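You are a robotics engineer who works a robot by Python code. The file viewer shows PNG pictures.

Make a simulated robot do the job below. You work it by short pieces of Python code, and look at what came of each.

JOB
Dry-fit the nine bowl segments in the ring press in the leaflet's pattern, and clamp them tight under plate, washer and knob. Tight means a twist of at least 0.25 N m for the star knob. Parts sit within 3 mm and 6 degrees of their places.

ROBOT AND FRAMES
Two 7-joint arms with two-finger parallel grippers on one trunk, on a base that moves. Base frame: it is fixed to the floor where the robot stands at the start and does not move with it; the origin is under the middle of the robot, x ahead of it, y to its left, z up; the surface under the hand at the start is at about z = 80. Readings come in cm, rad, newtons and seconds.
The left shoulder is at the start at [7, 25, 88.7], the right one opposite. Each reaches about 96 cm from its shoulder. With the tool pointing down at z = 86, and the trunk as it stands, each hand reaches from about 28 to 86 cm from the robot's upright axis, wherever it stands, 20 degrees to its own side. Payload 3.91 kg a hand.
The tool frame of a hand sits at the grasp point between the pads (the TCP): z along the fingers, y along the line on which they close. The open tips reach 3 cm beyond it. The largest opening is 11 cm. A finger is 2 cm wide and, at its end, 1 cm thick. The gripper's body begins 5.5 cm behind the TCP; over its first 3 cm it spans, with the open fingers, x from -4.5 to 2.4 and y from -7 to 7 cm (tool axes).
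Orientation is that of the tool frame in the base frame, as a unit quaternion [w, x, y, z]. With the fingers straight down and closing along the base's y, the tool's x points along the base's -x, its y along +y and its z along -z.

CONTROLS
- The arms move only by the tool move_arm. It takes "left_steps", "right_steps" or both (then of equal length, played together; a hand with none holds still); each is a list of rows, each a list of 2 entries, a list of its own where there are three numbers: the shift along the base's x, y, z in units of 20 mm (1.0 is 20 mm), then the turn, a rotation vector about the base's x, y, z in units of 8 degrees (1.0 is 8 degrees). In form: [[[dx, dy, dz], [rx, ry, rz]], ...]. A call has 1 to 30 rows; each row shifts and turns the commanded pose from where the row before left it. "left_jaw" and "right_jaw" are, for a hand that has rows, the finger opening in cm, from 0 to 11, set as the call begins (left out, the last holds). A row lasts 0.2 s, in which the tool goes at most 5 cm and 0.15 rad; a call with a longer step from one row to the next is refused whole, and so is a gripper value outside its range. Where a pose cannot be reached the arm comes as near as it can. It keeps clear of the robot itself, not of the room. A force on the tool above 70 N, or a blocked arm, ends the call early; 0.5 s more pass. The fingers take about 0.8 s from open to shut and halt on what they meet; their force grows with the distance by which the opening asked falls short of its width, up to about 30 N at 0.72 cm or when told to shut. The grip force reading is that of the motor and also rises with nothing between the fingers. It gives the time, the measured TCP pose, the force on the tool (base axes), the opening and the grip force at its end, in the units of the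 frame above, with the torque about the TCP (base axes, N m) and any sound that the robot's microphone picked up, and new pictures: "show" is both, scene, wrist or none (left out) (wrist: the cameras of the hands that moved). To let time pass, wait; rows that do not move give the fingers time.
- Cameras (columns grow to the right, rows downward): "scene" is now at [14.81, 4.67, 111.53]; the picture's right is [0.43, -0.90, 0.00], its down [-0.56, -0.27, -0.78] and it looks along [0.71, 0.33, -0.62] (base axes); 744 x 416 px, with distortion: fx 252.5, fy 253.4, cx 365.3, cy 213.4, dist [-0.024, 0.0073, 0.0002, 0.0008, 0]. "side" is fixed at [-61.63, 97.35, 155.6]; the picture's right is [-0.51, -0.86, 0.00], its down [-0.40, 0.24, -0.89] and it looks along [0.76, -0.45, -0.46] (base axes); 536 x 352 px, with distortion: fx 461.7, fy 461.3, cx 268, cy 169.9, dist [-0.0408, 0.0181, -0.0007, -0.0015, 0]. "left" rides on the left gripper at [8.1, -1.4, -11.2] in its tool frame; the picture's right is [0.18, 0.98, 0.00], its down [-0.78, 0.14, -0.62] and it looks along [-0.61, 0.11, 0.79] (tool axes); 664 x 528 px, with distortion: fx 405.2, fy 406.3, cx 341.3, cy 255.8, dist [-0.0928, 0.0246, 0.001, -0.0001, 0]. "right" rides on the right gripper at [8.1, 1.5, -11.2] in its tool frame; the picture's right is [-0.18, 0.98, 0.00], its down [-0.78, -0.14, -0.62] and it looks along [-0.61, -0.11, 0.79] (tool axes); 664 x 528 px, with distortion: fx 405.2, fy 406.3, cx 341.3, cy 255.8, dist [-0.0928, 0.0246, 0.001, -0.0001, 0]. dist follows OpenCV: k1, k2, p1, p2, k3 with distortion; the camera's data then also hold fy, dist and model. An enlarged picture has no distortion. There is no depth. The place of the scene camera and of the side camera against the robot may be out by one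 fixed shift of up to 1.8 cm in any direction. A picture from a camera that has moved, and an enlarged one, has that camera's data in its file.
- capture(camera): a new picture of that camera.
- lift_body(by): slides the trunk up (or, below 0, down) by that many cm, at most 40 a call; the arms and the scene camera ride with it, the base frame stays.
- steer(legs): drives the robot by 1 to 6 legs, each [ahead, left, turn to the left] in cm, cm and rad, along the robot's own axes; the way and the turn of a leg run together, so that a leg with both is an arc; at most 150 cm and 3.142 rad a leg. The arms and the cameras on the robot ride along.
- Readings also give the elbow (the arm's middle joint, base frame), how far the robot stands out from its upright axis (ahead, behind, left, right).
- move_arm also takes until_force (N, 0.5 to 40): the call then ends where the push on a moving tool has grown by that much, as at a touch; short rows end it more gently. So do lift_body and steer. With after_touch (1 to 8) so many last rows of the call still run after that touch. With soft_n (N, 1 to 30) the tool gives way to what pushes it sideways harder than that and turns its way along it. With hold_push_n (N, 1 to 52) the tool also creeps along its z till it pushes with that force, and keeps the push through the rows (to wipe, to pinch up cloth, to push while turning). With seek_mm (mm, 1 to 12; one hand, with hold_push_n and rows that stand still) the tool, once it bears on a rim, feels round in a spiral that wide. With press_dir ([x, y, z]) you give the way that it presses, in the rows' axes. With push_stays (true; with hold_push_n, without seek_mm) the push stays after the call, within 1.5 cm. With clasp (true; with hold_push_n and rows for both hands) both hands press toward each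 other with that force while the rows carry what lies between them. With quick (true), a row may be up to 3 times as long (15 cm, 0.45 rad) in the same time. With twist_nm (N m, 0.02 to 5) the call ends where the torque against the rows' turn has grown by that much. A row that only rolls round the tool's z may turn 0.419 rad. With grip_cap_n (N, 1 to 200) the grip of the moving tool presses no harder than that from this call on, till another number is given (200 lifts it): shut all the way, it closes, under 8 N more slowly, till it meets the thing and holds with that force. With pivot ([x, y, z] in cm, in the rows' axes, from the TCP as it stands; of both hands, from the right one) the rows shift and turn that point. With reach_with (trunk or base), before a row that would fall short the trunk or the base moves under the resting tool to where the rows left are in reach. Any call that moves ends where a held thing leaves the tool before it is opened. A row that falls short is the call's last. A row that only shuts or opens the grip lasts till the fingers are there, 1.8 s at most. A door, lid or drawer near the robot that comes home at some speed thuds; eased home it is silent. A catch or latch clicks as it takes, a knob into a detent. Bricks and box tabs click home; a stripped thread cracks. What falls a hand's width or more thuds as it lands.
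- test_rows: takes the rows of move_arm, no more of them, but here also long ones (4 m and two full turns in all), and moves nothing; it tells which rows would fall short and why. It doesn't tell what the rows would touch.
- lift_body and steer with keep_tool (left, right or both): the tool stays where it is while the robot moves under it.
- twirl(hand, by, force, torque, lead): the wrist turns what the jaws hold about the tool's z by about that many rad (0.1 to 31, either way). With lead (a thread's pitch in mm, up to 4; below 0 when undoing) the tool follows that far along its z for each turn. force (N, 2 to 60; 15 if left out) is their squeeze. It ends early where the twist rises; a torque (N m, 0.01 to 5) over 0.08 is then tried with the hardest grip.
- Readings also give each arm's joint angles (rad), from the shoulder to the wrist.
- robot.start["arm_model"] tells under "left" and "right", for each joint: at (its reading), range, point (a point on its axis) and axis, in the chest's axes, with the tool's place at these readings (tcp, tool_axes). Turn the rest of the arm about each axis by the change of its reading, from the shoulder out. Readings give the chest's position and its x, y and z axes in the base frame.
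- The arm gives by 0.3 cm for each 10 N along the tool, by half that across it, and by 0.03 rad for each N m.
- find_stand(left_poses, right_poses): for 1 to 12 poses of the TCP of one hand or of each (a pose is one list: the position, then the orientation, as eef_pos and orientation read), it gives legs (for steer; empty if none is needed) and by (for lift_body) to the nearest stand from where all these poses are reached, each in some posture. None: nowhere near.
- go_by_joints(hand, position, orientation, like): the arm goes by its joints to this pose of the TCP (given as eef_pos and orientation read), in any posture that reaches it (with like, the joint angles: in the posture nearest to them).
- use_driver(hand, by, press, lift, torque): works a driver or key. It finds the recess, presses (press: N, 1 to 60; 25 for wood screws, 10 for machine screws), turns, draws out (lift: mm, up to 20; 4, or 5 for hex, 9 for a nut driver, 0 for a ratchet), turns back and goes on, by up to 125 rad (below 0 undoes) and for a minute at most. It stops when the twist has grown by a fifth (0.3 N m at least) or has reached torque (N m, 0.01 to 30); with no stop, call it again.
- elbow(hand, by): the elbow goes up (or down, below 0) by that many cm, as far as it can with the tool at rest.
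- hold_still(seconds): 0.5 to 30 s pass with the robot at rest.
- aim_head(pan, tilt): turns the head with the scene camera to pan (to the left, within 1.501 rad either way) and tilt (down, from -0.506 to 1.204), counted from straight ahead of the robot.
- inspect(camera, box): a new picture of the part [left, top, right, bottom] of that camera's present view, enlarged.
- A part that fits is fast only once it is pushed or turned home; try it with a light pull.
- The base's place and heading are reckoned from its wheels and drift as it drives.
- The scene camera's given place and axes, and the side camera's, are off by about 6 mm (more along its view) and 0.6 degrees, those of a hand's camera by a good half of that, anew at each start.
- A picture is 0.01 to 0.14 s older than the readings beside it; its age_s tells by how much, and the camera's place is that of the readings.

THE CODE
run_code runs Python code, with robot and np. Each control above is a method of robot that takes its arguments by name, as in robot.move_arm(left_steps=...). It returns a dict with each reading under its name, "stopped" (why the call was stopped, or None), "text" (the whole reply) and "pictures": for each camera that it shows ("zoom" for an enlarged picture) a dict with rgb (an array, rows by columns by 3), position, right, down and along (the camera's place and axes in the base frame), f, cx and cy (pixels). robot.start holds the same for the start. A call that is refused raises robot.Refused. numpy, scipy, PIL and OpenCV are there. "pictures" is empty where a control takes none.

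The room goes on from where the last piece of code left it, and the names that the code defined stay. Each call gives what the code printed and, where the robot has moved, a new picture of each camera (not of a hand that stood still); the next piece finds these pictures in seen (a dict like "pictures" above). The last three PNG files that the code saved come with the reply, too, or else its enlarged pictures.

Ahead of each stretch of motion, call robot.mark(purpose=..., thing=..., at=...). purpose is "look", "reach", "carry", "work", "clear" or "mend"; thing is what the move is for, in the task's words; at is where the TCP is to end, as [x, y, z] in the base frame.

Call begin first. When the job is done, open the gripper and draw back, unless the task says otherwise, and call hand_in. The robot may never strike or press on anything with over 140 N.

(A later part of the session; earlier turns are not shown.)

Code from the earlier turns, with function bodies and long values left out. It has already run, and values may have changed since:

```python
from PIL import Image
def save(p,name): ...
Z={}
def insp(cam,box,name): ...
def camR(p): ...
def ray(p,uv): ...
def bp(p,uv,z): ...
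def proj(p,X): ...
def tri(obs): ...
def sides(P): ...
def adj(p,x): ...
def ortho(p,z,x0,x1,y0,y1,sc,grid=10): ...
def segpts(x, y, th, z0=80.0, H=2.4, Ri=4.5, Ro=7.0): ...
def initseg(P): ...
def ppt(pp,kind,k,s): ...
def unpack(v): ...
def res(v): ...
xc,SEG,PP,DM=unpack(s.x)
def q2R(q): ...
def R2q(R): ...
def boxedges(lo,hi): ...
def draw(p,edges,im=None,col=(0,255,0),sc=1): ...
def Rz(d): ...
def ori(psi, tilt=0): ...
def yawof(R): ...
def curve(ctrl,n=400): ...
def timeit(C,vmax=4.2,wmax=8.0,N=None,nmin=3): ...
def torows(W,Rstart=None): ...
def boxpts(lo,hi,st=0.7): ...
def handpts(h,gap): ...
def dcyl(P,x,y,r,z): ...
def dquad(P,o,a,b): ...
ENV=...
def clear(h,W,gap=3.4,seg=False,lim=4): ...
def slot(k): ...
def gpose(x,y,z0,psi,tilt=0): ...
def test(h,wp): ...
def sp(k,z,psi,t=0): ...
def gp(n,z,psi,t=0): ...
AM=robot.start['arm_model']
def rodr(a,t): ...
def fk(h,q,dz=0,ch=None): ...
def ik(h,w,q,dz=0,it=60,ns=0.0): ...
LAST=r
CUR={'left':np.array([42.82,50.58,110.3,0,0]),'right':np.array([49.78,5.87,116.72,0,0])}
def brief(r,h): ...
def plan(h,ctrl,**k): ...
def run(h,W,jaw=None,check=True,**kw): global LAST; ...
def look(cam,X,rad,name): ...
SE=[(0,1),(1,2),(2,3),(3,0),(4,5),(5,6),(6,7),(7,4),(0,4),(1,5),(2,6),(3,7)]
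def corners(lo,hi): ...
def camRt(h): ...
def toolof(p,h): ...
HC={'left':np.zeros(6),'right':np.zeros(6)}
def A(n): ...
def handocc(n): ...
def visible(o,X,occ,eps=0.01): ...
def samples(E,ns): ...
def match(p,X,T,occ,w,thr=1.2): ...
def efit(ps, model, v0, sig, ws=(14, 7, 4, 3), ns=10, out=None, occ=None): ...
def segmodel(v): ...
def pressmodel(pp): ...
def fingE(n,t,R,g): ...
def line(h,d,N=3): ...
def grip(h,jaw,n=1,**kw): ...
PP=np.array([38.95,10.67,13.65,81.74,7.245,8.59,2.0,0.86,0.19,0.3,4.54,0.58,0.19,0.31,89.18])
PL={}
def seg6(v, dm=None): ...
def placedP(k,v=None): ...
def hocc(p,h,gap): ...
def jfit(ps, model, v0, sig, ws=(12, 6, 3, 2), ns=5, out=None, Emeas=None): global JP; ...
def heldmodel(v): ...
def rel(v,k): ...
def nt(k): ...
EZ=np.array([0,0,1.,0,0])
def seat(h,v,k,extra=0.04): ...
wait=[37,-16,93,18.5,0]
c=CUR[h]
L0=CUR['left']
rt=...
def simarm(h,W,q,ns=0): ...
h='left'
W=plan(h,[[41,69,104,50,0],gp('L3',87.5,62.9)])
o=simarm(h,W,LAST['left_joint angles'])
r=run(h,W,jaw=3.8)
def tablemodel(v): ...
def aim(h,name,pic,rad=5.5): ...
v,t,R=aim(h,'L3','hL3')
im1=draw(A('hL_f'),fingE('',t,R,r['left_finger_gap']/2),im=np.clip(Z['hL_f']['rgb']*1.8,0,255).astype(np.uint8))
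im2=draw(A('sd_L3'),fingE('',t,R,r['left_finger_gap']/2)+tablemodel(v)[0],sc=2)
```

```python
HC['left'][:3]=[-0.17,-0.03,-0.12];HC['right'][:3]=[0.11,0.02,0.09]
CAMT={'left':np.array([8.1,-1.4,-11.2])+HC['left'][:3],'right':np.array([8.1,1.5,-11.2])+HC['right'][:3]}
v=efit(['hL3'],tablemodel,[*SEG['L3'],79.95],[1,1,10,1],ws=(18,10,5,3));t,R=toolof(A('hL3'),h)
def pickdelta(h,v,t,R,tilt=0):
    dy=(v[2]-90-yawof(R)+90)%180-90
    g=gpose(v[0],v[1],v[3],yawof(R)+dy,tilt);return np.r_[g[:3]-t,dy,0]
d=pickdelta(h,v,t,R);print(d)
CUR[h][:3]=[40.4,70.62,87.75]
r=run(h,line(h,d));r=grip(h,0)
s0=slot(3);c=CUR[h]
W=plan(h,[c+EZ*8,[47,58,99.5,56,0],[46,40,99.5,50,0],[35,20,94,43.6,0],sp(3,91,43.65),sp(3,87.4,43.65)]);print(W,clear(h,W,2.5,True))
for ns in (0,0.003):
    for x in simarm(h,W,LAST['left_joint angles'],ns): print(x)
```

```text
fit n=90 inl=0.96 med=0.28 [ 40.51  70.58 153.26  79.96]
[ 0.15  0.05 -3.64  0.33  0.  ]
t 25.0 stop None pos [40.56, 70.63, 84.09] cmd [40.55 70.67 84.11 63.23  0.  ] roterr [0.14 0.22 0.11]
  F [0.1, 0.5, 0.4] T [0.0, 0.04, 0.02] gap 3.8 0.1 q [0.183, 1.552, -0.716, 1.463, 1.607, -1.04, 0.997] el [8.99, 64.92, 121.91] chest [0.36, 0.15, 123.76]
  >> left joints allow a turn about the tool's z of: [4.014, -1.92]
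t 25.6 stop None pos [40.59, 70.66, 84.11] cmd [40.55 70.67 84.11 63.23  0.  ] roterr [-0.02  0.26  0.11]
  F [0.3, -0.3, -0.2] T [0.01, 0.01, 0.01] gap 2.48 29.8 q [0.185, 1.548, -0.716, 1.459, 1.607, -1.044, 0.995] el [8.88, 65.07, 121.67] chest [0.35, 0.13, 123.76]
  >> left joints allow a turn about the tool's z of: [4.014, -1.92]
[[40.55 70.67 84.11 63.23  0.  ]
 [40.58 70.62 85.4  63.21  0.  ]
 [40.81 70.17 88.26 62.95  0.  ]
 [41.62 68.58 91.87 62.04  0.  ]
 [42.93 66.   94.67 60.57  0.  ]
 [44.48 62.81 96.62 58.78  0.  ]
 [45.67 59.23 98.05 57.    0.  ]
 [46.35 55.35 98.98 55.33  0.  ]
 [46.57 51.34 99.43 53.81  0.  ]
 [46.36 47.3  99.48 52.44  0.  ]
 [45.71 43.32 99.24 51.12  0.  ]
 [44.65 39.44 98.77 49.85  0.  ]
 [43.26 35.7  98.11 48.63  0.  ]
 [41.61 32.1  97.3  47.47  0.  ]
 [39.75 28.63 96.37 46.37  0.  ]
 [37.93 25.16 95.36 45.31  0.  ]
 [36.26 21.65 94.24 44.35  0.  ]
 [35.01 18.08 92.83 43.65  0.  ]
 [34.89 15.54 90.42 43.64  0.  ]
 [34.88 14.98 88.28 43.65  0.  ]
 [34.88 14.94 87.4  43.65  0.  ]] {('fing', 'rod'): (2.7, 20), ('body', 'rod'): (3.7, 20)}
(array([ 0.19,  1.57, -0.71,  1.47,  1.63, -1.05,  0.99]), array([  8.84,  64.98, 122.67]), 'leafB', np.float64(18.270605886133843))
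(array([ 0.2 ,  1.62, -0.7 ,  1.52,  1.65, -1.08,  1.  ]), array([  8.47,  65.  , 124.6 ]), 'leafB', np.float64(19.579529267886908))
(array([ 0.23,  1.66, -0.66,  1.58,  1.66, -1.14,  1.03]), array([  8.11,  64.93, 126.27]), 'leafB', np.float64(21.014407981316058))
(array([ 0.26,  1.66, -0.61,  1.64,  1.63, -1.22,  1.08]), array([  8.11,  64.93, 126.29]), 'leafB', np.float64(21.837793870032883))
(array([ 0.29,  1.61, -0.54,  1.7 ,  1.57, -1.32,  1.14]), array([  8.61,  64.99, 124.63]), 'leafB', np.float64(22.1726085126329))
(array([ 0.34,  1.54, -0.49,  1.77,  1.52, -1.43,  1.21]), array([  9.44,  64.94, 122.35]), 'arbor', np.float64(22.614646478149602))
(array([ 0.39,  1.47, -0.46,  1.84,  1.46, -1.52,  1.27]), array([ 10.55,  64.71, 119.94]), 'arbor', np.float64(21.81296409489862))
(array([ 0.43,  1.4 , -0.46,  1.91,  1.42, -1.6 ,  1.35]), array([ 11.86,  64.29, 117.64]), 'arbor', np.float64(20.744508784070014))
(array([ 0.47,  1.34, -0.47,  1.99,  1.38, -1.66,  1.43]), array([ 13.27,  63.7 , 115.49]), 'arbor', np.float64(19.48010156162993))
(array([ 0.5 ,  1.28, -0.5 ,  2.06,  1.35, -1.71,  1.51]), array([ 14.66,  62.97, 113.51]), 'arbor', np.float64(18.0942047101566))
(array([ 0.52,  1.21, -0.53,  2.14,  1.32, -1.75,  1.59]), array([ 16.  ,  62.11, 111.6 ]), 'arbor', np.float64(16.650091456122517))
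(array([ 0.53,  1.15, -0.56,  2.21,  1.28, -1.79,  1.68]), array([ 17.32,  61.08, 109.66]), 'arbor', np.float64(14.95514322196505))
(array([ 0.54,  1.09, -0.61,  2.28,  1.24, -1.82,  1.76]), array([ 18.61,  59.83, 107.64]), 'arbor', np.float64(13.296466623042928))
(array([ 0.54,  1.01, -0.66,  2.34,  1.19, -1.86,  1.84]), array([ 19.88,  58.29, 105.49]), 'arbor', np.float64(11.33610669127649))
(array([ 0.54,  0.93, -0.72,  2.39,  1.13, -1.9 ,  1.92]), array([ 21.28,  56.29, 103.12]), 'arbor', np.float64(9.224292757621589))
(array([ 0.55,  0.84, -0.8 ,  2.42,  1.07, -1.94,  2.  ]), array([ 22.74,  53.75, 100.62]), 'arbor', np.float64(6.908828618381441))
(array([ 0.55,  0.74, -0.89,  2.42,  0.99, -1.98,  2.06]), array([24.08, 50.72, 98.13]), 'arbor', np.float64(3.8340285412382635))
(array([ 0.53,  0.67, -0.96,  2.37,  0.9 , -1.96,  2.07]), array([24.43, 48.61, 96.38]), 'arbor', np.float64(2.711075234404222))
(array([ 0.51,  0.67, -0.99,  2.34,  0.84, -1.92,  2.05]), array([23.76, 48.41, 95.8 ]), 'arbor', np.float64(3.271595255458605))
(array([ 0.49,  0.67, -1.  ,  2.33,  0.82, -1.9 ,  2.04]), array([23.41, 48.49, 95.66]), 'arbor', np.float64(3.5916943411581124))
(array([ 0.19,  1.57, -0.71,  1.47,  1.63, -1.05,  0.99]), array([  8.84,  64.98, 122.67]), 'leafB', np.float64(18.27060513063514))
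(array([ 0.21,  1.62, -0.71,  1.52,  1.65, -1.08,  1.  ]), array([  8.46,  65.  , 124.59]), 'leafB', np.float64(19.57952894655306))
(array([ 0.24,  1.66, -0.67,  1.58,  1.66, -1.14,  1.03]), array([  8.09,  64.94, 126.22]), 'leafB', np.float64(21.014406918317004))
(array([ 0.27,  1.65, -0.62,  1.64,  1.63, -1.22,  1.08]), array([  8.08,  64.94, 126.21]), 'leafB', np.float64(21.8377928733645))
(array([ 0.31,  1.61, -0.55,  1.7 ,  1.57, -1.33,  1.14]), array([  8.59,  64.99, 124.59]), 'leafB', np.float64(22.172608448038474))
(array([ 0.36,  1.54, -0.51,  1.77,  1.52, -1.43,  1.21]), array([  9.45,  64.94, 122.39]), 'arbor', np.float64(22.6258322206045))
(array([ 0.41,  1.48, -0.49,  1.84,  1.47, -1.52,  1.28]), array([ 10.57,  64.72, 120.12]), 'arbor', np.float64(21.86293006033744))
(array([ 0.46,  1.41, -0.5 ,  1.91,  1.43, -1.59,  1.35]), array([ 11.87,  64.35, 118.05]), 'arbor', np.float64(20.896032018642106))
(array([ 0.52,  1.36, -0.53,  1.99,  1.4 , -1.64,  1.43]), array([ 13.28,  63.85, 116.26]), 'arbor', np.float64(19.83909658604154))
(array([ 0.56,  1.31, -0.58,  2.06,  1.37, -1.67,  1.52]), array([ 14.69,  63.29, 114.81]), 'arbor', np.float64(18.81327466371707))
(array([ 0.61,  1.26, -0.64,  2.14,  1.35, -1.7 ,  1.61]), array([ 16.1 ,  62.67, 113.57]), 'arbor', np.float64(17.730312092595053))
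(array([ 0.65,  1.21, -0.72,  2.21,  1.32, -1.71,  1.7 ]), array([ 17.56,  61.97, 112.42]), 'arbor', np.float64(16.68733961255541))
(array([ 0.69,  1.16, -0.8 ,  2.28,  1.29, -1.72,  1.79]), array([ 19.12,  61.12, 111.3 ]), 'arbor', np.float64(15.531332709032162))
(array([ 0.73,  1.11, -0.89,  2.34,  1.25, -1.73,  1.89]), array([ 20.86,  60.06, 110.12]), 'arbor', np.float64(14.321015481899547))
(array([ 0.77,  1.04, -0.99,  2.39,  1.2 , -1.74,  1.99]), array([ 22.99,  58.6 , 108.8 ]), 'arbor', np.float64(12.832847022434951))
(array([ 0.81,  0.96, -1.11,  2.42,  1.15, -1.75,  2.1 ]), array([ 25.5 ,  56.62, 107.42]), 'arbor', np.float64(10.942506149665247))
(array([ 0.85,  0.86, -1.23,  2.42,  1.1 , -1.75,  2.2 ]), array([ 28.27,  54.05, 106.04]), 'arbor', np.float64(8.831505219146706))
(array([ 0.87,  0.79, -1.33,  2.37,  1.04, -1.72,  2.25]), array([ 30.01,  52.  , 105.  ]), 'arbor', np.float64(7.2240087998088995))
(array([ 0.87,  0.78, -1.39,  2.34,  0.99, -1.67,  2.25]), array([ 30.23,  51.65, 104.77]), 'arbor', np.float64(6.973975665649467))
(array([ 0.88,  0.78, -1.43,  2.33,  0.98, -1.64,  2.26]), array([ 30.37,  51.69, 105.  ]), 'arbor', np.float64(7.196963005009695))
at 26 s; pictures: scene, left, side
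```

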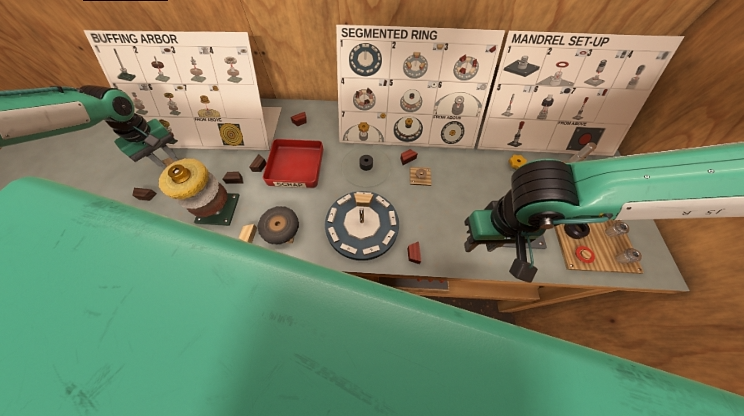

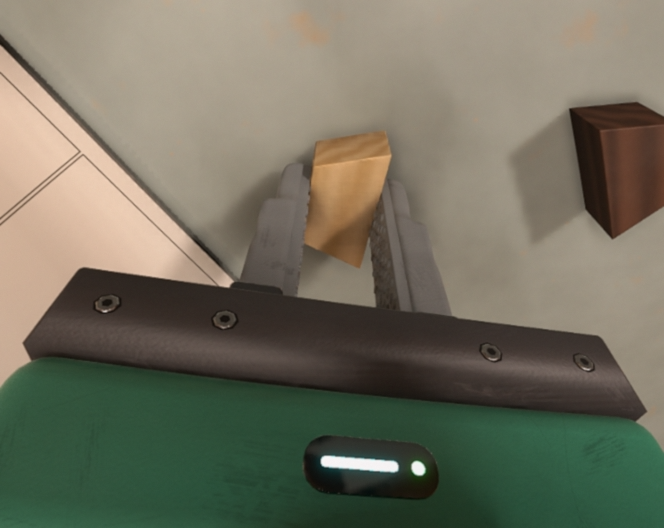

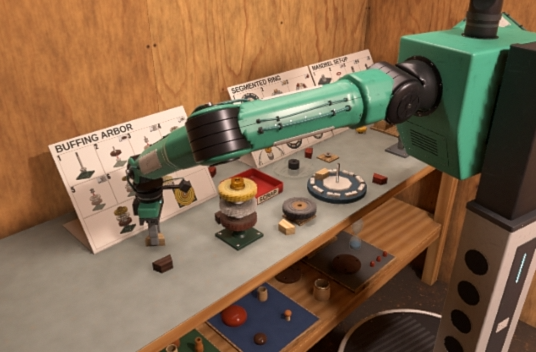

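```python
robot.mark(purpose='carry',thing='light bowl segment',at=sp(3,86,0)[:3])
W=plan(h,[c+EZ*8,[47,58,99,56,0],[46.5,46,99,52,0],[44,34,97,48,0]]);print(clear(h,W,2.5,True))
o=simarm(h,W,LAST['left_joint angles']);print(o[-1])
r=run(h,W)
W=plan(h,[[35,18,94,43.65,0],sp(3,91,43.65),sp(3,87.4,43.65)])
for ns in (0,0.003): print(simarm(h,W,LAST['left_joint angles'],ns)[-1])
```

```text
{}
(array([ 0.55,  1.09, -0.6 ,  2.19,  1.24, -1.81,  1.69]), array([ 18.77,  59.91, 107.93]), 'arbor', np.float64(13.207585187604653))
t 29.4 stop None pos [44.18, 34.22, 96.94] cmd [44. 34. 97. 48.  0.] roterr [-0.14  0.31  0.16]
  F [0.7, 0.1, -1.4] T [0.03, 0.0, -0.02] gap 2.48 30.3 q [0.576, 1.103, -0.628, 2.196, 1.255, -1.796, 1.698] el [18.75, 60.55, 108.66] chest [0.32, -0.04, 123.71]
  >> left joints allow a turn about the tool's z of: [4.712, -1.396]
(array([ 0.51,  0.68, -1.02,  2.33,  0.83, -1.89,  2.05]), array([23.72, 48.71, 96.03]), 'arbor', np.float64(3.289094180325195))
(array([ 0.88,  0.78, -1.43,  2.33,  0.98, -1.64,  2.25]), array([ 30.31,  51.68, 104.9 ]), 'arbor', np.float64(7.104430018022145))
at 29 s; pictures: scene, left, side
```

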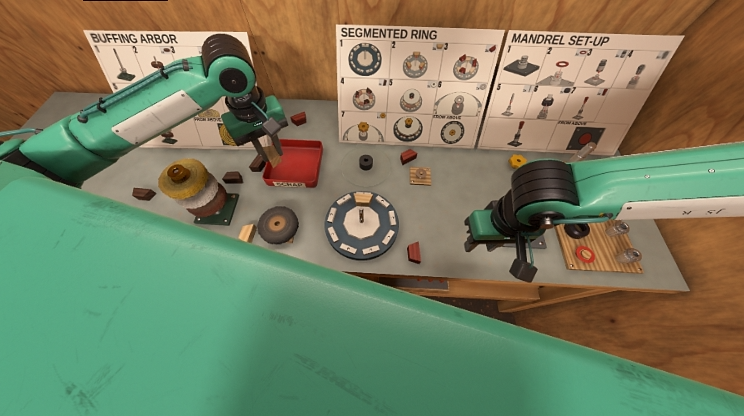

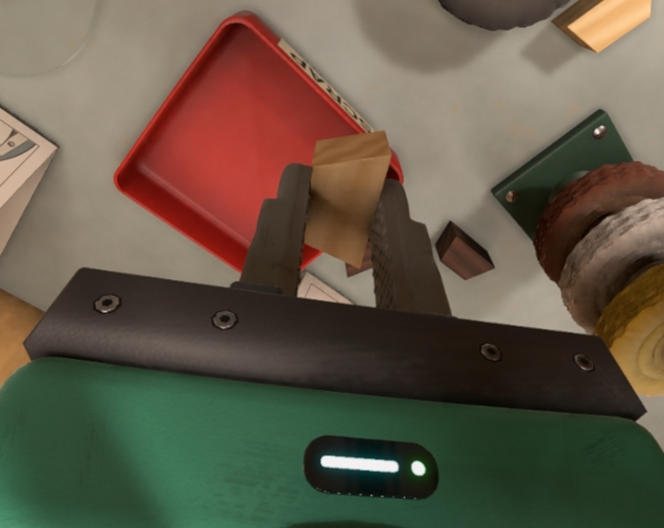

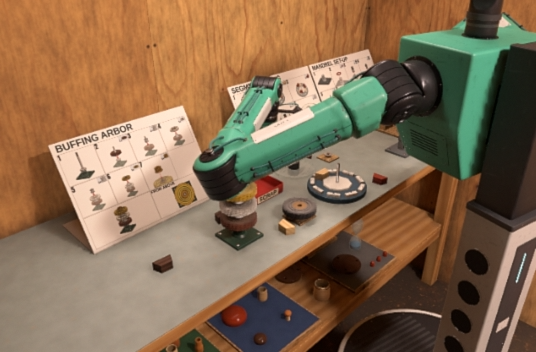

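```python
r=robot.elbow(hand='left',by=13);LAST=r;brief(r,h)
o=simarm(h,W,LAST['left_joint angles']);print(o[-1],min(x[3] for x in o),clear(h,W,2.5,True))
def measure(h,k,name,z0,out='f1',v0=None):
    s0=slot(k);look(h,[*(s0[:2]*.7+PP[:2]*.3),82.8],7,name);look('side',[*PP[:2],83.5],7.5,name+'s')
    t,R=toolof(A(name),h)
    v=jfit([name,name+'s'],heldmodel,[*s0,z0,0,0] if v0 is None else v0,[.5,.5,3,.5,2,2],ws=(16,10,6,3,2),out=out);print('held',v,'rel',rel(v,k));return v
if min(x[3] for x in o)>11:
    r=run(h,W)
    if r: v=measure(h,3,'pL3',83.2)
```

```text
t 31.3 stop None pos [44.15, 34.17, 96.96] cmd [44. 34. 97. 48.  0.] roterr [ 0.05 -0.1  -0.35]
  F [0.2, -0.5, -0.9] T [0.0, 0.03, 0.01] gap 2.48 30.1 q [1.367, 1.269, -1.569, 2.201, 1.401, -1.449, 1.775] el [20.47, 62.49, 120.83] chest [0.32, 0.05, 123.71]
(array([ 1.16,  0.78, -1.72,  2.33,  1.05, -1.46,  2.36]), array([ 34.32,  51.65, 111.35]), 'arbor', np.float64(13.11476040821781)) 13.11476040821781 {('fing', 'rod'): (2.7, 9), ('body', 'rod'): (3.7, 9)}
t 33.5 stop None pos [35.01, 14.86, 87.37] cmd [34.88 14.94 87.4  43.65  0.  ] roterr [-0.06 -0.15 -0.11]
  F [-0.5, -0.3, -0.4] T [0.0, -0.05, -0.01] gap 2.48 30.4 q [1.169, 0.777, -1.738, 2.335, 1.047, -1.457, 2.375] el [34.59, 51.46, 111.89] chest [0.42, 0.02, 123.52]
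  >> left joints allow a turn about the tool's z of: [5.76, -0.698]
  press n=405 inl=0.95 med=0.19 | model n=134 inl=0.96 med=0.24
  cam pL3 [-0.2   0.16 -0.11] [ 0.14 -0.27  0.14] [34.86 15.03 87.33]
  cam pL3s [ 0.05 -0.02 -0.5 ] [-0.06 -0.15 -0.03] 
held [ 34.9   14.99 133.91  83.33  -0.18   0.18] rel [ 0.03 -0.05  0.26]
at 34 s; pictures: scene, left, side, pL3.png, pL3s.png, f1.png
```

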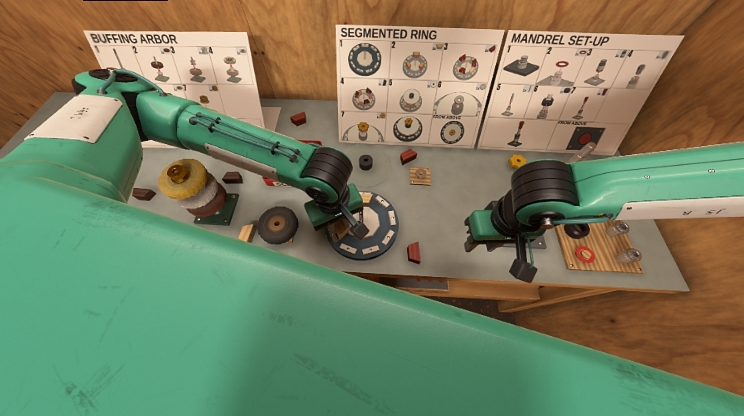

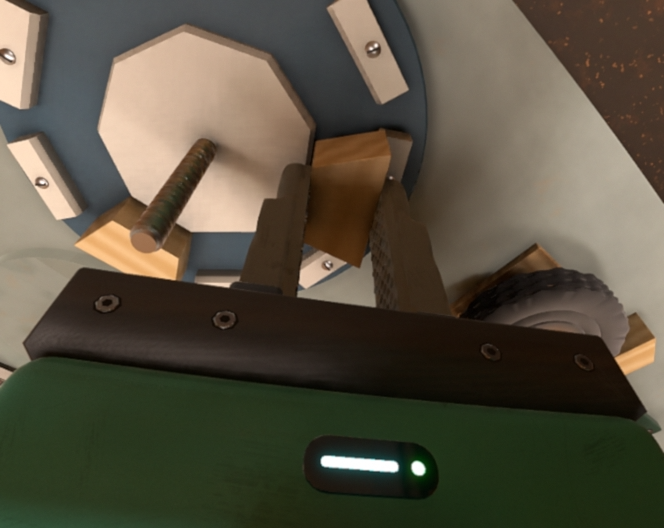

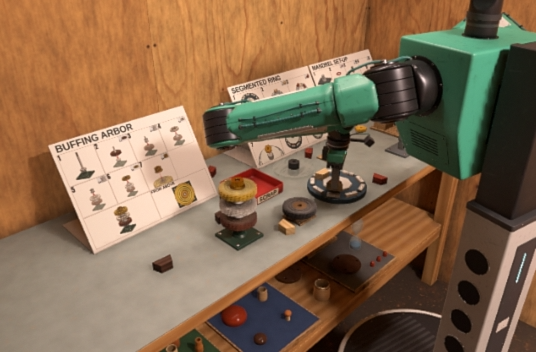

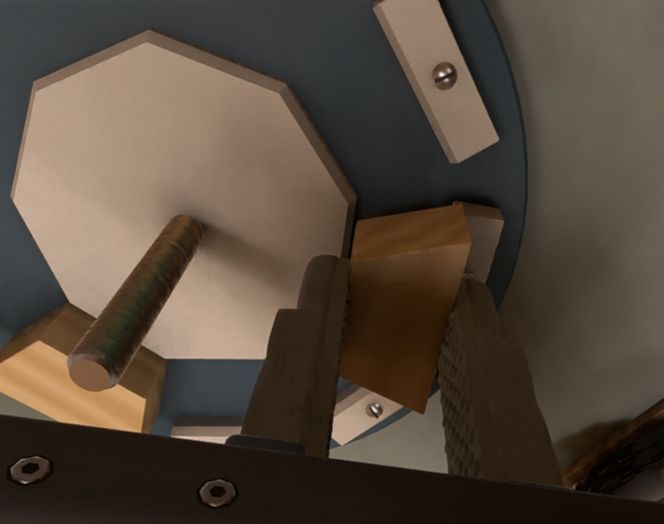

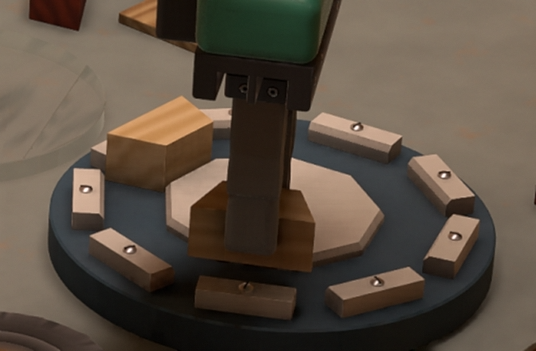

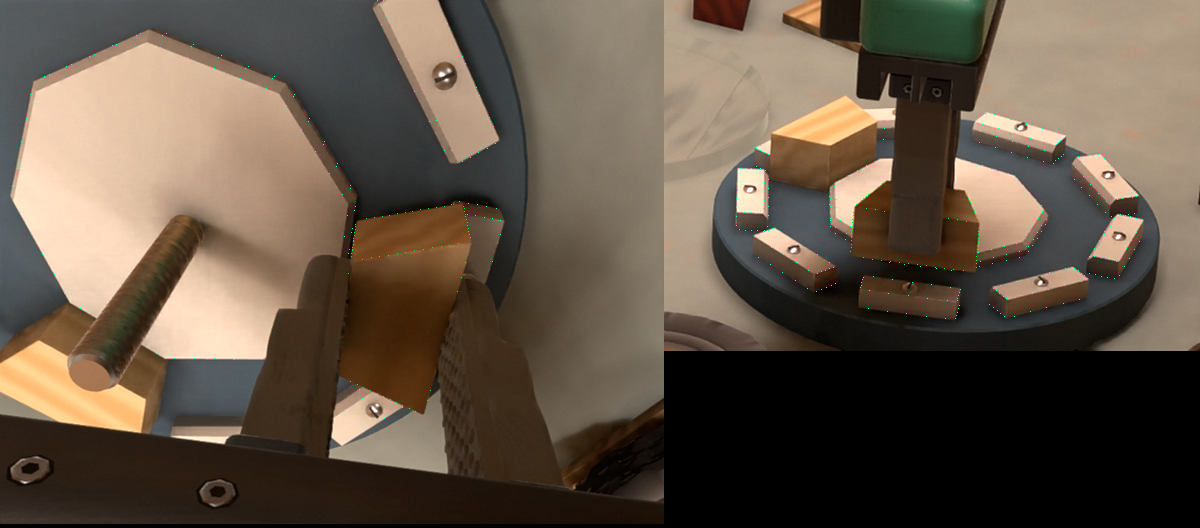

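```python
r=seat(h,v,3,extra=0.02)
v=measure(h,3,'qL3',81.78)
```

```text
t 35.1 stop stopped in row 4 (left hand): the force on the tool changed by as much as was asked; the commanded pose now lies on the row's line, as far along as the tool got pos [34.91, 14.77, 85.85] cmd [34.91 14.77 85.85 43.39  0.  ] roterr [-0.06 -0.15  0.15]
  F [-0.3, 0.0, -0.2] T [0.02, -0.02, -0.01] gap 2.48 30.2 q [1.14, 0.77, -1.752, 2.313, 1.009, -1.442, 2.372] el [34.13, 51.62, 110.74] chest [0.41, 0.02, 123.51]
  >> left joints allow a turn about the tool's z of: [5.76, -0.698]
  >> stopped in row 4 (left hand): the force on the tool changed by as much as was asked; the commanded pose now lies on the row's line, as far along as the tool got
  press n=391 inl=0.96 med=0.16 | model n=124 inl=0.98 med=0.22
  cam qL3 [-0.13  0.19 -0.02] [-0.1   0.03  0.1 ] [34.75 14.93 85.77]
  cam qL3s [-0.01 -0.09 -0.54] [-0.05 -0.18  0.  ] 
held [ 34.79  14.9  133.77  81.76  -0.14  -0.02] rel [0.04 0.09 0.12]
at 35 s; pictures: scene, left, side, qL3.png, qL3s.png, f1.png
```

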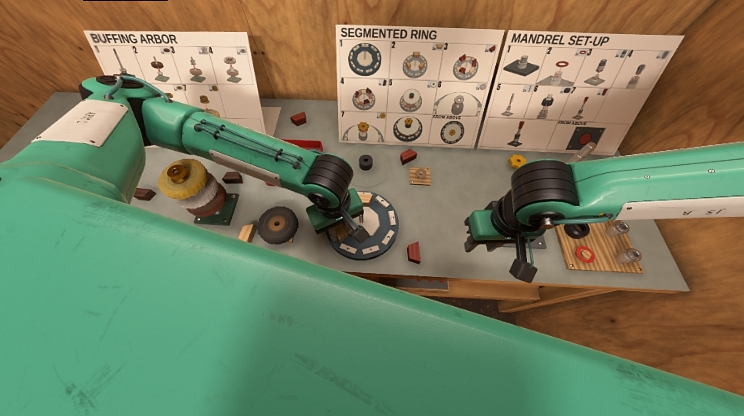

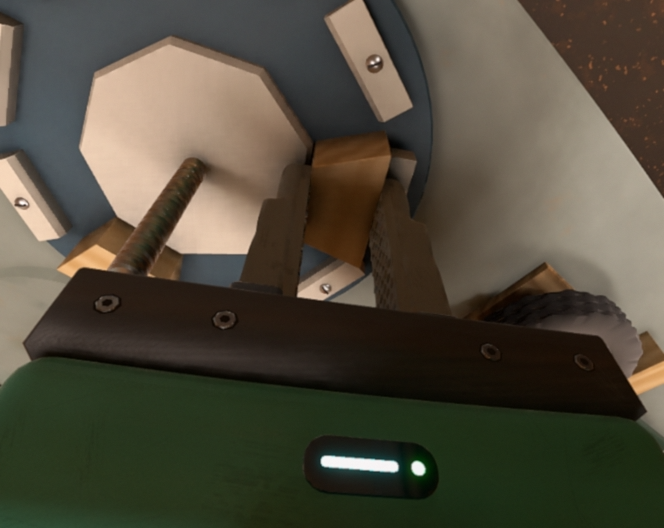

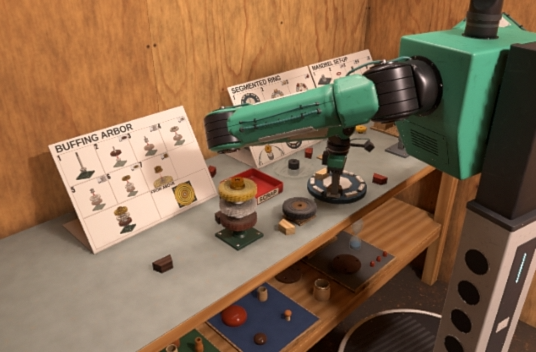

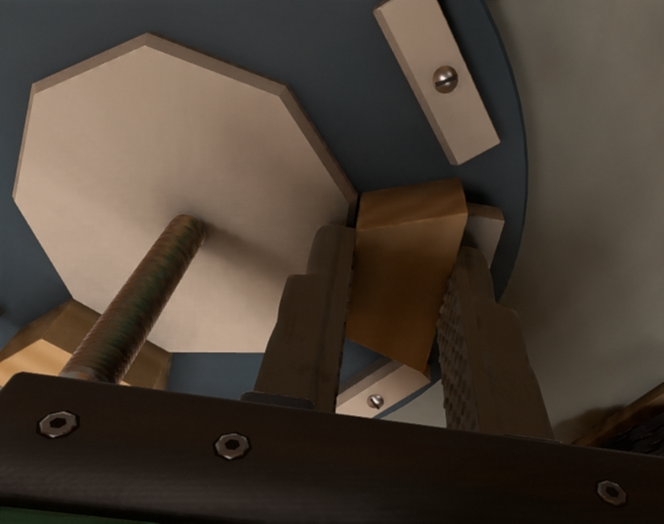

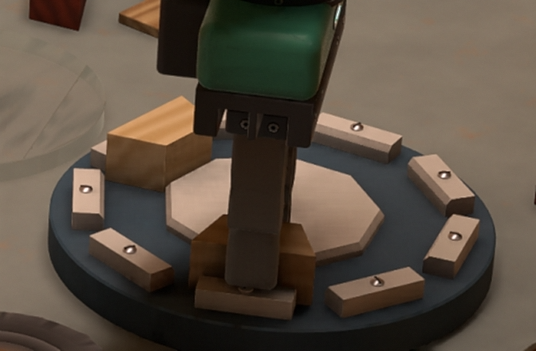

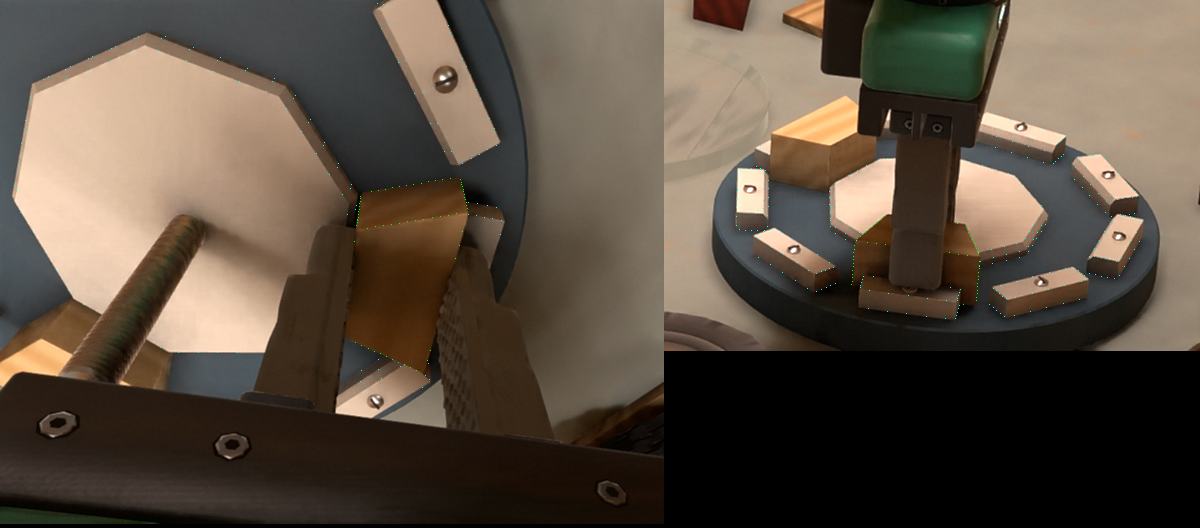

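```python
PL[3]=v[:3].copy();CUR[h][:3]=[34.82,14.88,85.82]
def handpts(h,gap):
    g=gap/2;cy=-1.4 if h=='left' else 1.5
    P={'fing':np.vstack([boxpts((-1,g,0.5),(1,g+1,3),.4),boxpts((-1,-g-1,0.5),(1,-g,3),.4),boxpts((-1,g,-5.5),(1,g+1.5,0.5)),boxpts((-1,-g-1.5,-5.5),(1,-g,0.5))]),
    'body':np.vstack([boxpts((-2.7,-5.8,-10),(2.7,5.8,-5.5)),boxpts((-4.6,-4,-10),(-2.5,4,-5.5))]),'cam':boxpts((4,cy-2,-15),(11.3,cy+2,-10))}
    w=boxpts((-5,-5,-24),(5,5,-10),1);P['wrist']=w[np.hypot(w[:,0],w[:,1])<=5.01]
    return P
def armclear(h,W):
    o=simarm(h,W,LAST[h+'_joint angles']);lo,hi=AM[h]['range'].T
    m=min(o,key=lambda x:x[3]);print('  arm end',o[-1][0],o[-1][1].round(),'min',m[2],round(m[3],1),'jmargin',np.min([np.minimum(x[0]-lo,hi-x[0]) for x in o],0));return m[3]
robot.mark(purpose='clear',thing='light bowl segment',at=(CUR[h]+EZ*4)[:3].tolist())
r=grip(h,3.4)
c=CUR[h];W=plan(h,[c+EZ*6,[30,32,90.5,12,0],gp('L2',88,8.6)],vmax=3.6);print(W,clear(h,W,3.4))
if armclear(h,W)>11:
    robot.mark(purpose='reach',thing='light bowl segment',at=gp('L2',84.2,0)[:3])
    r=run(h,W)
    if r: v,t,R=aim(h,'L2','hL2',7)
```

```text
t 35.9 stop None pos [34.88, 14.81, 85.82] cmd [34.82 14.88 85.82 43.39  0.  ] roterr [-0.15  0.06 -0.32]
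  F [-0.3, -0.1, -0.5] T [0.01, -0.01, -0.02] gap 3.37 0.0 q [1.14, 0.771, -1.754, 2.313, 1.009, -1.44, 2.363] el [34.3, 51.56, 111.1] chest [0.41, 0.02, 123.51]
  >> left joints allow a turn about the tool's z of: [5.76, -0.698]
[[34.82 14.88 85.82 43.39  0.  ]
 [34.76 15.08 86.88 43.02  0.  ]
 [34.3  16.72 88.6  40.08  0.  ]
 [33.39 19.82 89.67 34.64  0.  ]
 [32.42 23.06 90.06 29.12  0.  ]
 [31.43 26.33 90.08 23.77  0.  ]
 [30.4  29.57 89.85 18.73  0.  ]
 [29.33 32.78 89.39 14.12  0.  ]
 [28.34 35.56 88.78 10.67  0.  ]
 [27.69 37.24 88.25  9.04  0.  ]
 [27.42 37.88 88.    8.6   0.  ]] {('fing', 'rod'): (2.2, 0), ('body', 'rod'): (2.1, 0), ('fing', 'wheel'): (1.1, 10), ('body', 'arbor'): (1.5, 10), ('wrist', 'arbor'): (3.9, 10)}
  arm end [ 1.21  1.6  -1.9   2.47  1.01 -1.16  1.14] [  8.  65. 123.] min arbor 13.0 jmargin [1.72 0.97 0.67 0.01 1.79 0.55 0.65]
t 38.4 stop None pos [27.35, 37.96, 88.06] cmd [27.42 37.88 88.    8.6   0.  ] roterr [-0.23 -0.02  0.12]
  F [-0.8, -0.1, 0.1] T [-0.04, 0.03, 0.02] gap 3.37 0.0 q [1.176, 1.606, -1.866, 2.473, 1.005, -1.15, 1.141] el [7.23, 65.06, 123.02] chest [0.26, 0.14, 123.65]
  >> left joints allow a turn about the tool's z of: [4.014, -1.745]
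  fit n=66 inl=0.98 med=0.23 [ 27.46  37.79 -81.65  79.86]
tool [27.33 38.07 87.86] yaw 8.829607187950423 seg-tool [ 0.13 -0.28 -8.  ]
at 38 s; pictures: scene, left, side, hL2.png, f1.png
```

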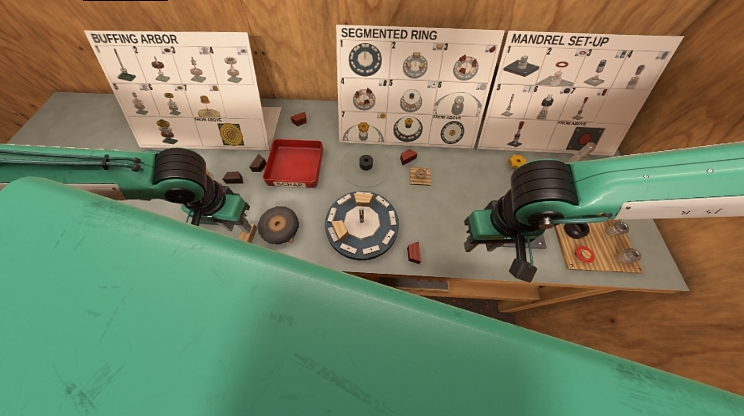

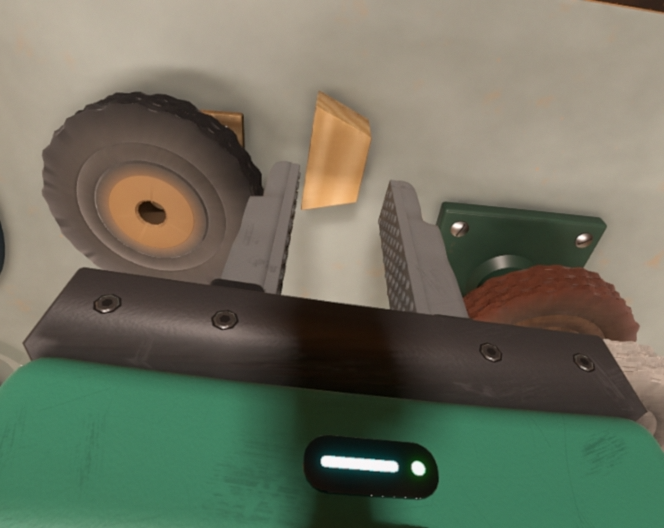

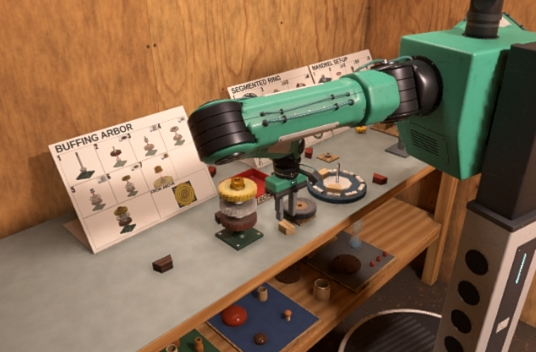

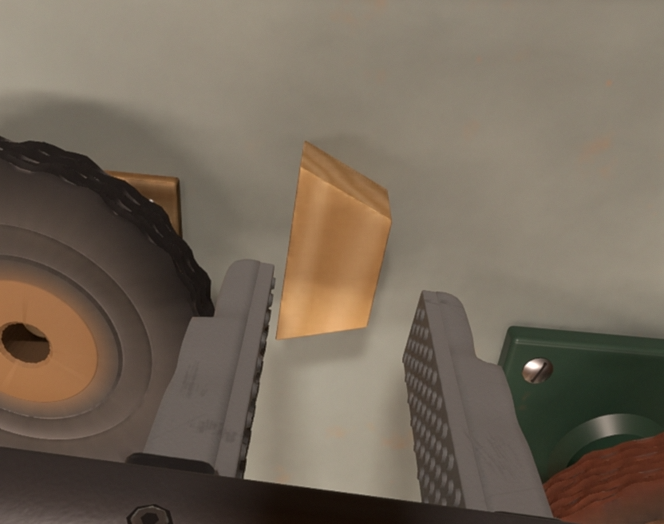

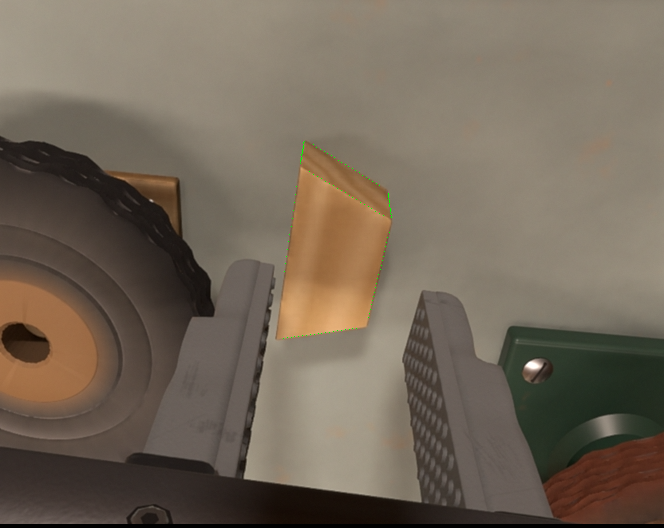

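```python
X,e=tri([(A('hL2'),(26,342)),(A('s_l2'),(638,117))]);print(X,e)
print(np.linalg.norm(bp(A('hL2'),[(60,165),(130,215),(180,275),(195,310)],X[2])[:,:2]-X[:2],axis=1))
d=pickdelta(h,v,t,R)+0.08*EZ-0.25*np.array([np.cos(.15),np.sin(.15),0,0,0]);print(d)
Q=handpts(h,3.4)['fing']@R.T+t+d[:3];Q=Q[Q[:,2]<X[2]+.2];print(np.hypot(*(Q[:,:2]-X[:2]).T).min())
```

```text
[31.53 30.43 83.84] [0.03 0.03]
[5.2  5.02 4.92 4.84]
[-0.12 -0.31 -3.72 -0.48  0.  ]
5.16417726088415
at 38 s; pictures: none, as the robot has not moved
```

```python
ux=np.array([np.cos(.15),np.sin(.15),0,0,0]);uy=np.array([-np.sin(.15),np.cos(.15),0,0,0])
d=pickdelta(h,v,t,R)+0.1*EZ-0.45*ux+0.05*uy
r=run(h,line(h,d,4));r=grip(h,0)
c=CUR[h];n6,t6=nt(6);g=np.array(sp(6,87.5,slot(6)[2]-270))-0.45*t6
W=plan(h,[c+EZ*5.2,[31,35,90.2,6,0],[37,27,90.5,0,0],[32.5,15,90.5,-8,0],[33,6,90.5,-15,0],g+EZ*2,g],vmax=3.6);print(W,clear(h,W,2.5,True));print(armclear(h,W),robot.test_rows(left_steps=torows(W))['text'])
```

```text
t 39.4 stop None pos [27.08, 37.77, 84.2] cmd [27.09 37.59 84.3   8.12  0.  ] roterr [-0.24  0.1   0.14]
  F [0.3, -0.7, -0.7] T [0.04, 0.02, 0.03] gap 3.37 0.0 q [1.108, 1.536, -1.909, 2.417, 0.904, -1.084, 1.199] el [9.3, 64.71, 121.67] chest [0.28, 0.15, 123.65]
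  >> left joints allow a turn about the tool's z of: [4.189, -1.745]
t 40.0 stop None pos [27.09, 37.79, 84.22] cmd [27.09 37.59 84.3   8.12  0.  ] roterr [0.09 0.35 0.14]
  F [0.1, 0.3, -0.4] T [0.01, 0.0, 0.0] gap 2.51 29.5 q [1.108, 1.531, -1.908, 2.417, 0.904, -1.094, 1.203] el [9.76, 64.85, 121.73] chest [0.28, 0.14, 123.65]
  >> left joints allow a turn about the tool's z of: [4.189, -1.745]
[[ 27.09  37.59  84.3    8.12   0.  ]
 [ 27.12  37.57  85.42   8.11   0.  ]
 [ 27.46  37.34  87.89   7.92   0.  ]
 [ 29.53  35.94  89.93   6.78   0.  ]
 [ 32.01  33.49  90.22   4.88   0.  ]
 [ 34.17  30.76  90.36   2.82   0.  ]
 [ 35.54  27.57  90.44   0.51   0.  ]
 [ 35.58  24.1   90.49  -1.91   0.  ]
 [ 34.65  20.74  90.5   -4.18   0.  ]
 [ 33.59  17.41  90.5   -6.44   0.  ]
 [ 32.9   13.98  90.5   -8.88   0.  ]
 [ 32.75  10.5   90.5  -11.5    0.  ]
 [ 33.39   7.08  90.38 -14.24   0.  ]
 [ 35.66   5.4   89.72 -15.93   0.  ]
 [ 36.78   5.15  88.25 -16.32   0.  ]
 [ 36.86   5.14  87.5  -16.35   0.  ]] {('fing', 'wheel'): (0.5, 0), ('body', 'arbor'): (1.9, 0), ('wrist', 'arbor'): (3.3, 0), ('seg', 'wheel'): (1.2, 2), ('seg', 'rod'): (2.9, 11), ('fing', 'rod'): (2.7, 15), ('body', 'rod'): (3.8, 15)}
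  arm end [ 1.22  0.48 -1.75  2.17  1.12 -1.48  1.45] [ 41.  42. 111.] min arbor 12.2 jmargin [1.7  0.88 0.67 0.04 1.71 0.48 1.42]
12.160693735388604 every row is in reach
at 40 s; pictures: scene, left, side
```

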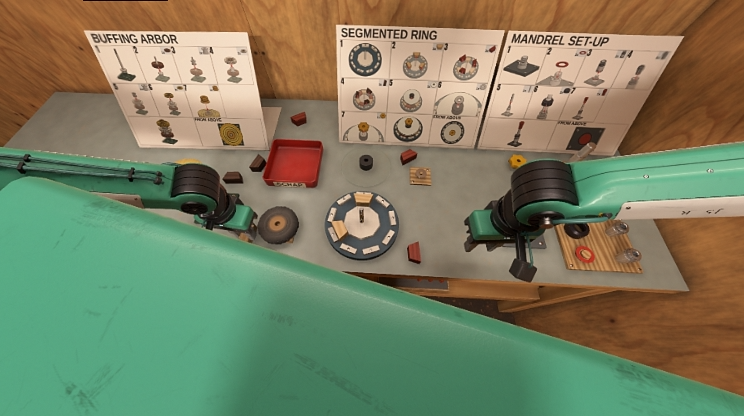

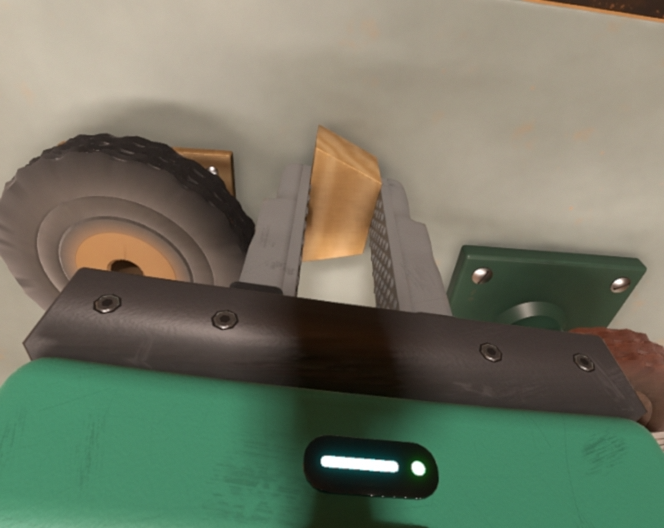

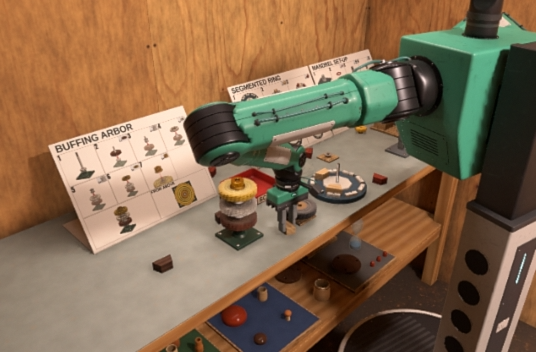

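```python
W=plan(h,[c+EZ*5.2,[31,35,90,6,0],[33.5,25,90.3,0,0],[33,13,90.5,-9,0],[33.5,6,91,-15,0],g+EZ*3,g],vmax=3.6);print(clear(h,W,2.5,True))
robot.mark(purpose='carry',thing='light bowl segment',at=sp(6,86,0)[:3])
if armclear(h,W)>11:
    r=run(h,W)
    if r: v=measure(h,6,'pL2',83.25)
```

```text
{('fing', 'wheel'): (0.5, 0), ('body', 'arbor'): (1.9, 0), ('wrist', 'arbor'): (3.3, 0), ('seg', 'wheel'): (1.2, 2), ('seg', 'rod'): (2.4, 11), ('fing', 'rod'): (2.7, 15), ('body', 'rod'): (3.8, 15)}
  arm end [ 1.22  0.48 -1.75  2.17  1.12 -1.48  1.45] [ 41.  42. 111.] min arbor 12.1 jmargin [1.71 0.88 0.67 0.04 1.69 0.47 1.43]
t 43.6 stop None pos [36.83, 5.0, 87.61] cmd [ 36.86   5.14  87.5  -16.35   0.  ] roterr [0.   0.   0.25]
  F [0.7, 1.0, 0.1] T [0.04, 0.02, -0.02] gap 2.51 30.3 q [1.251, 0.469, -1.775, 2.173, 1.133, -1.456, 1.477] el [41.61, 41.73, 111.7] chest [0.46, -0.03, 123.6]
  >> left joints allow a turn about the tool's z of: [4.712, -1.92]
  press n=393 inl=0.97 med=0.20 | model n=129 inl=0.93 med=0.24
  cam pL2 [-0.1  -0.03  0.02] [0.04 0.1  0.2 ] [36.78  5.07 87.51]
  cam pL2s [-0.04 -0.03 -0.5 ] [-0.04 -0.18 -0.02] 
held [ 37.1    4.94 253.93  83.23   0.17  -0.29] rel [ 0.11 -0.16  0.28]
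at 44 s; pictures: scene, left, side, pL2.png, pL2s.png, f1.png
```

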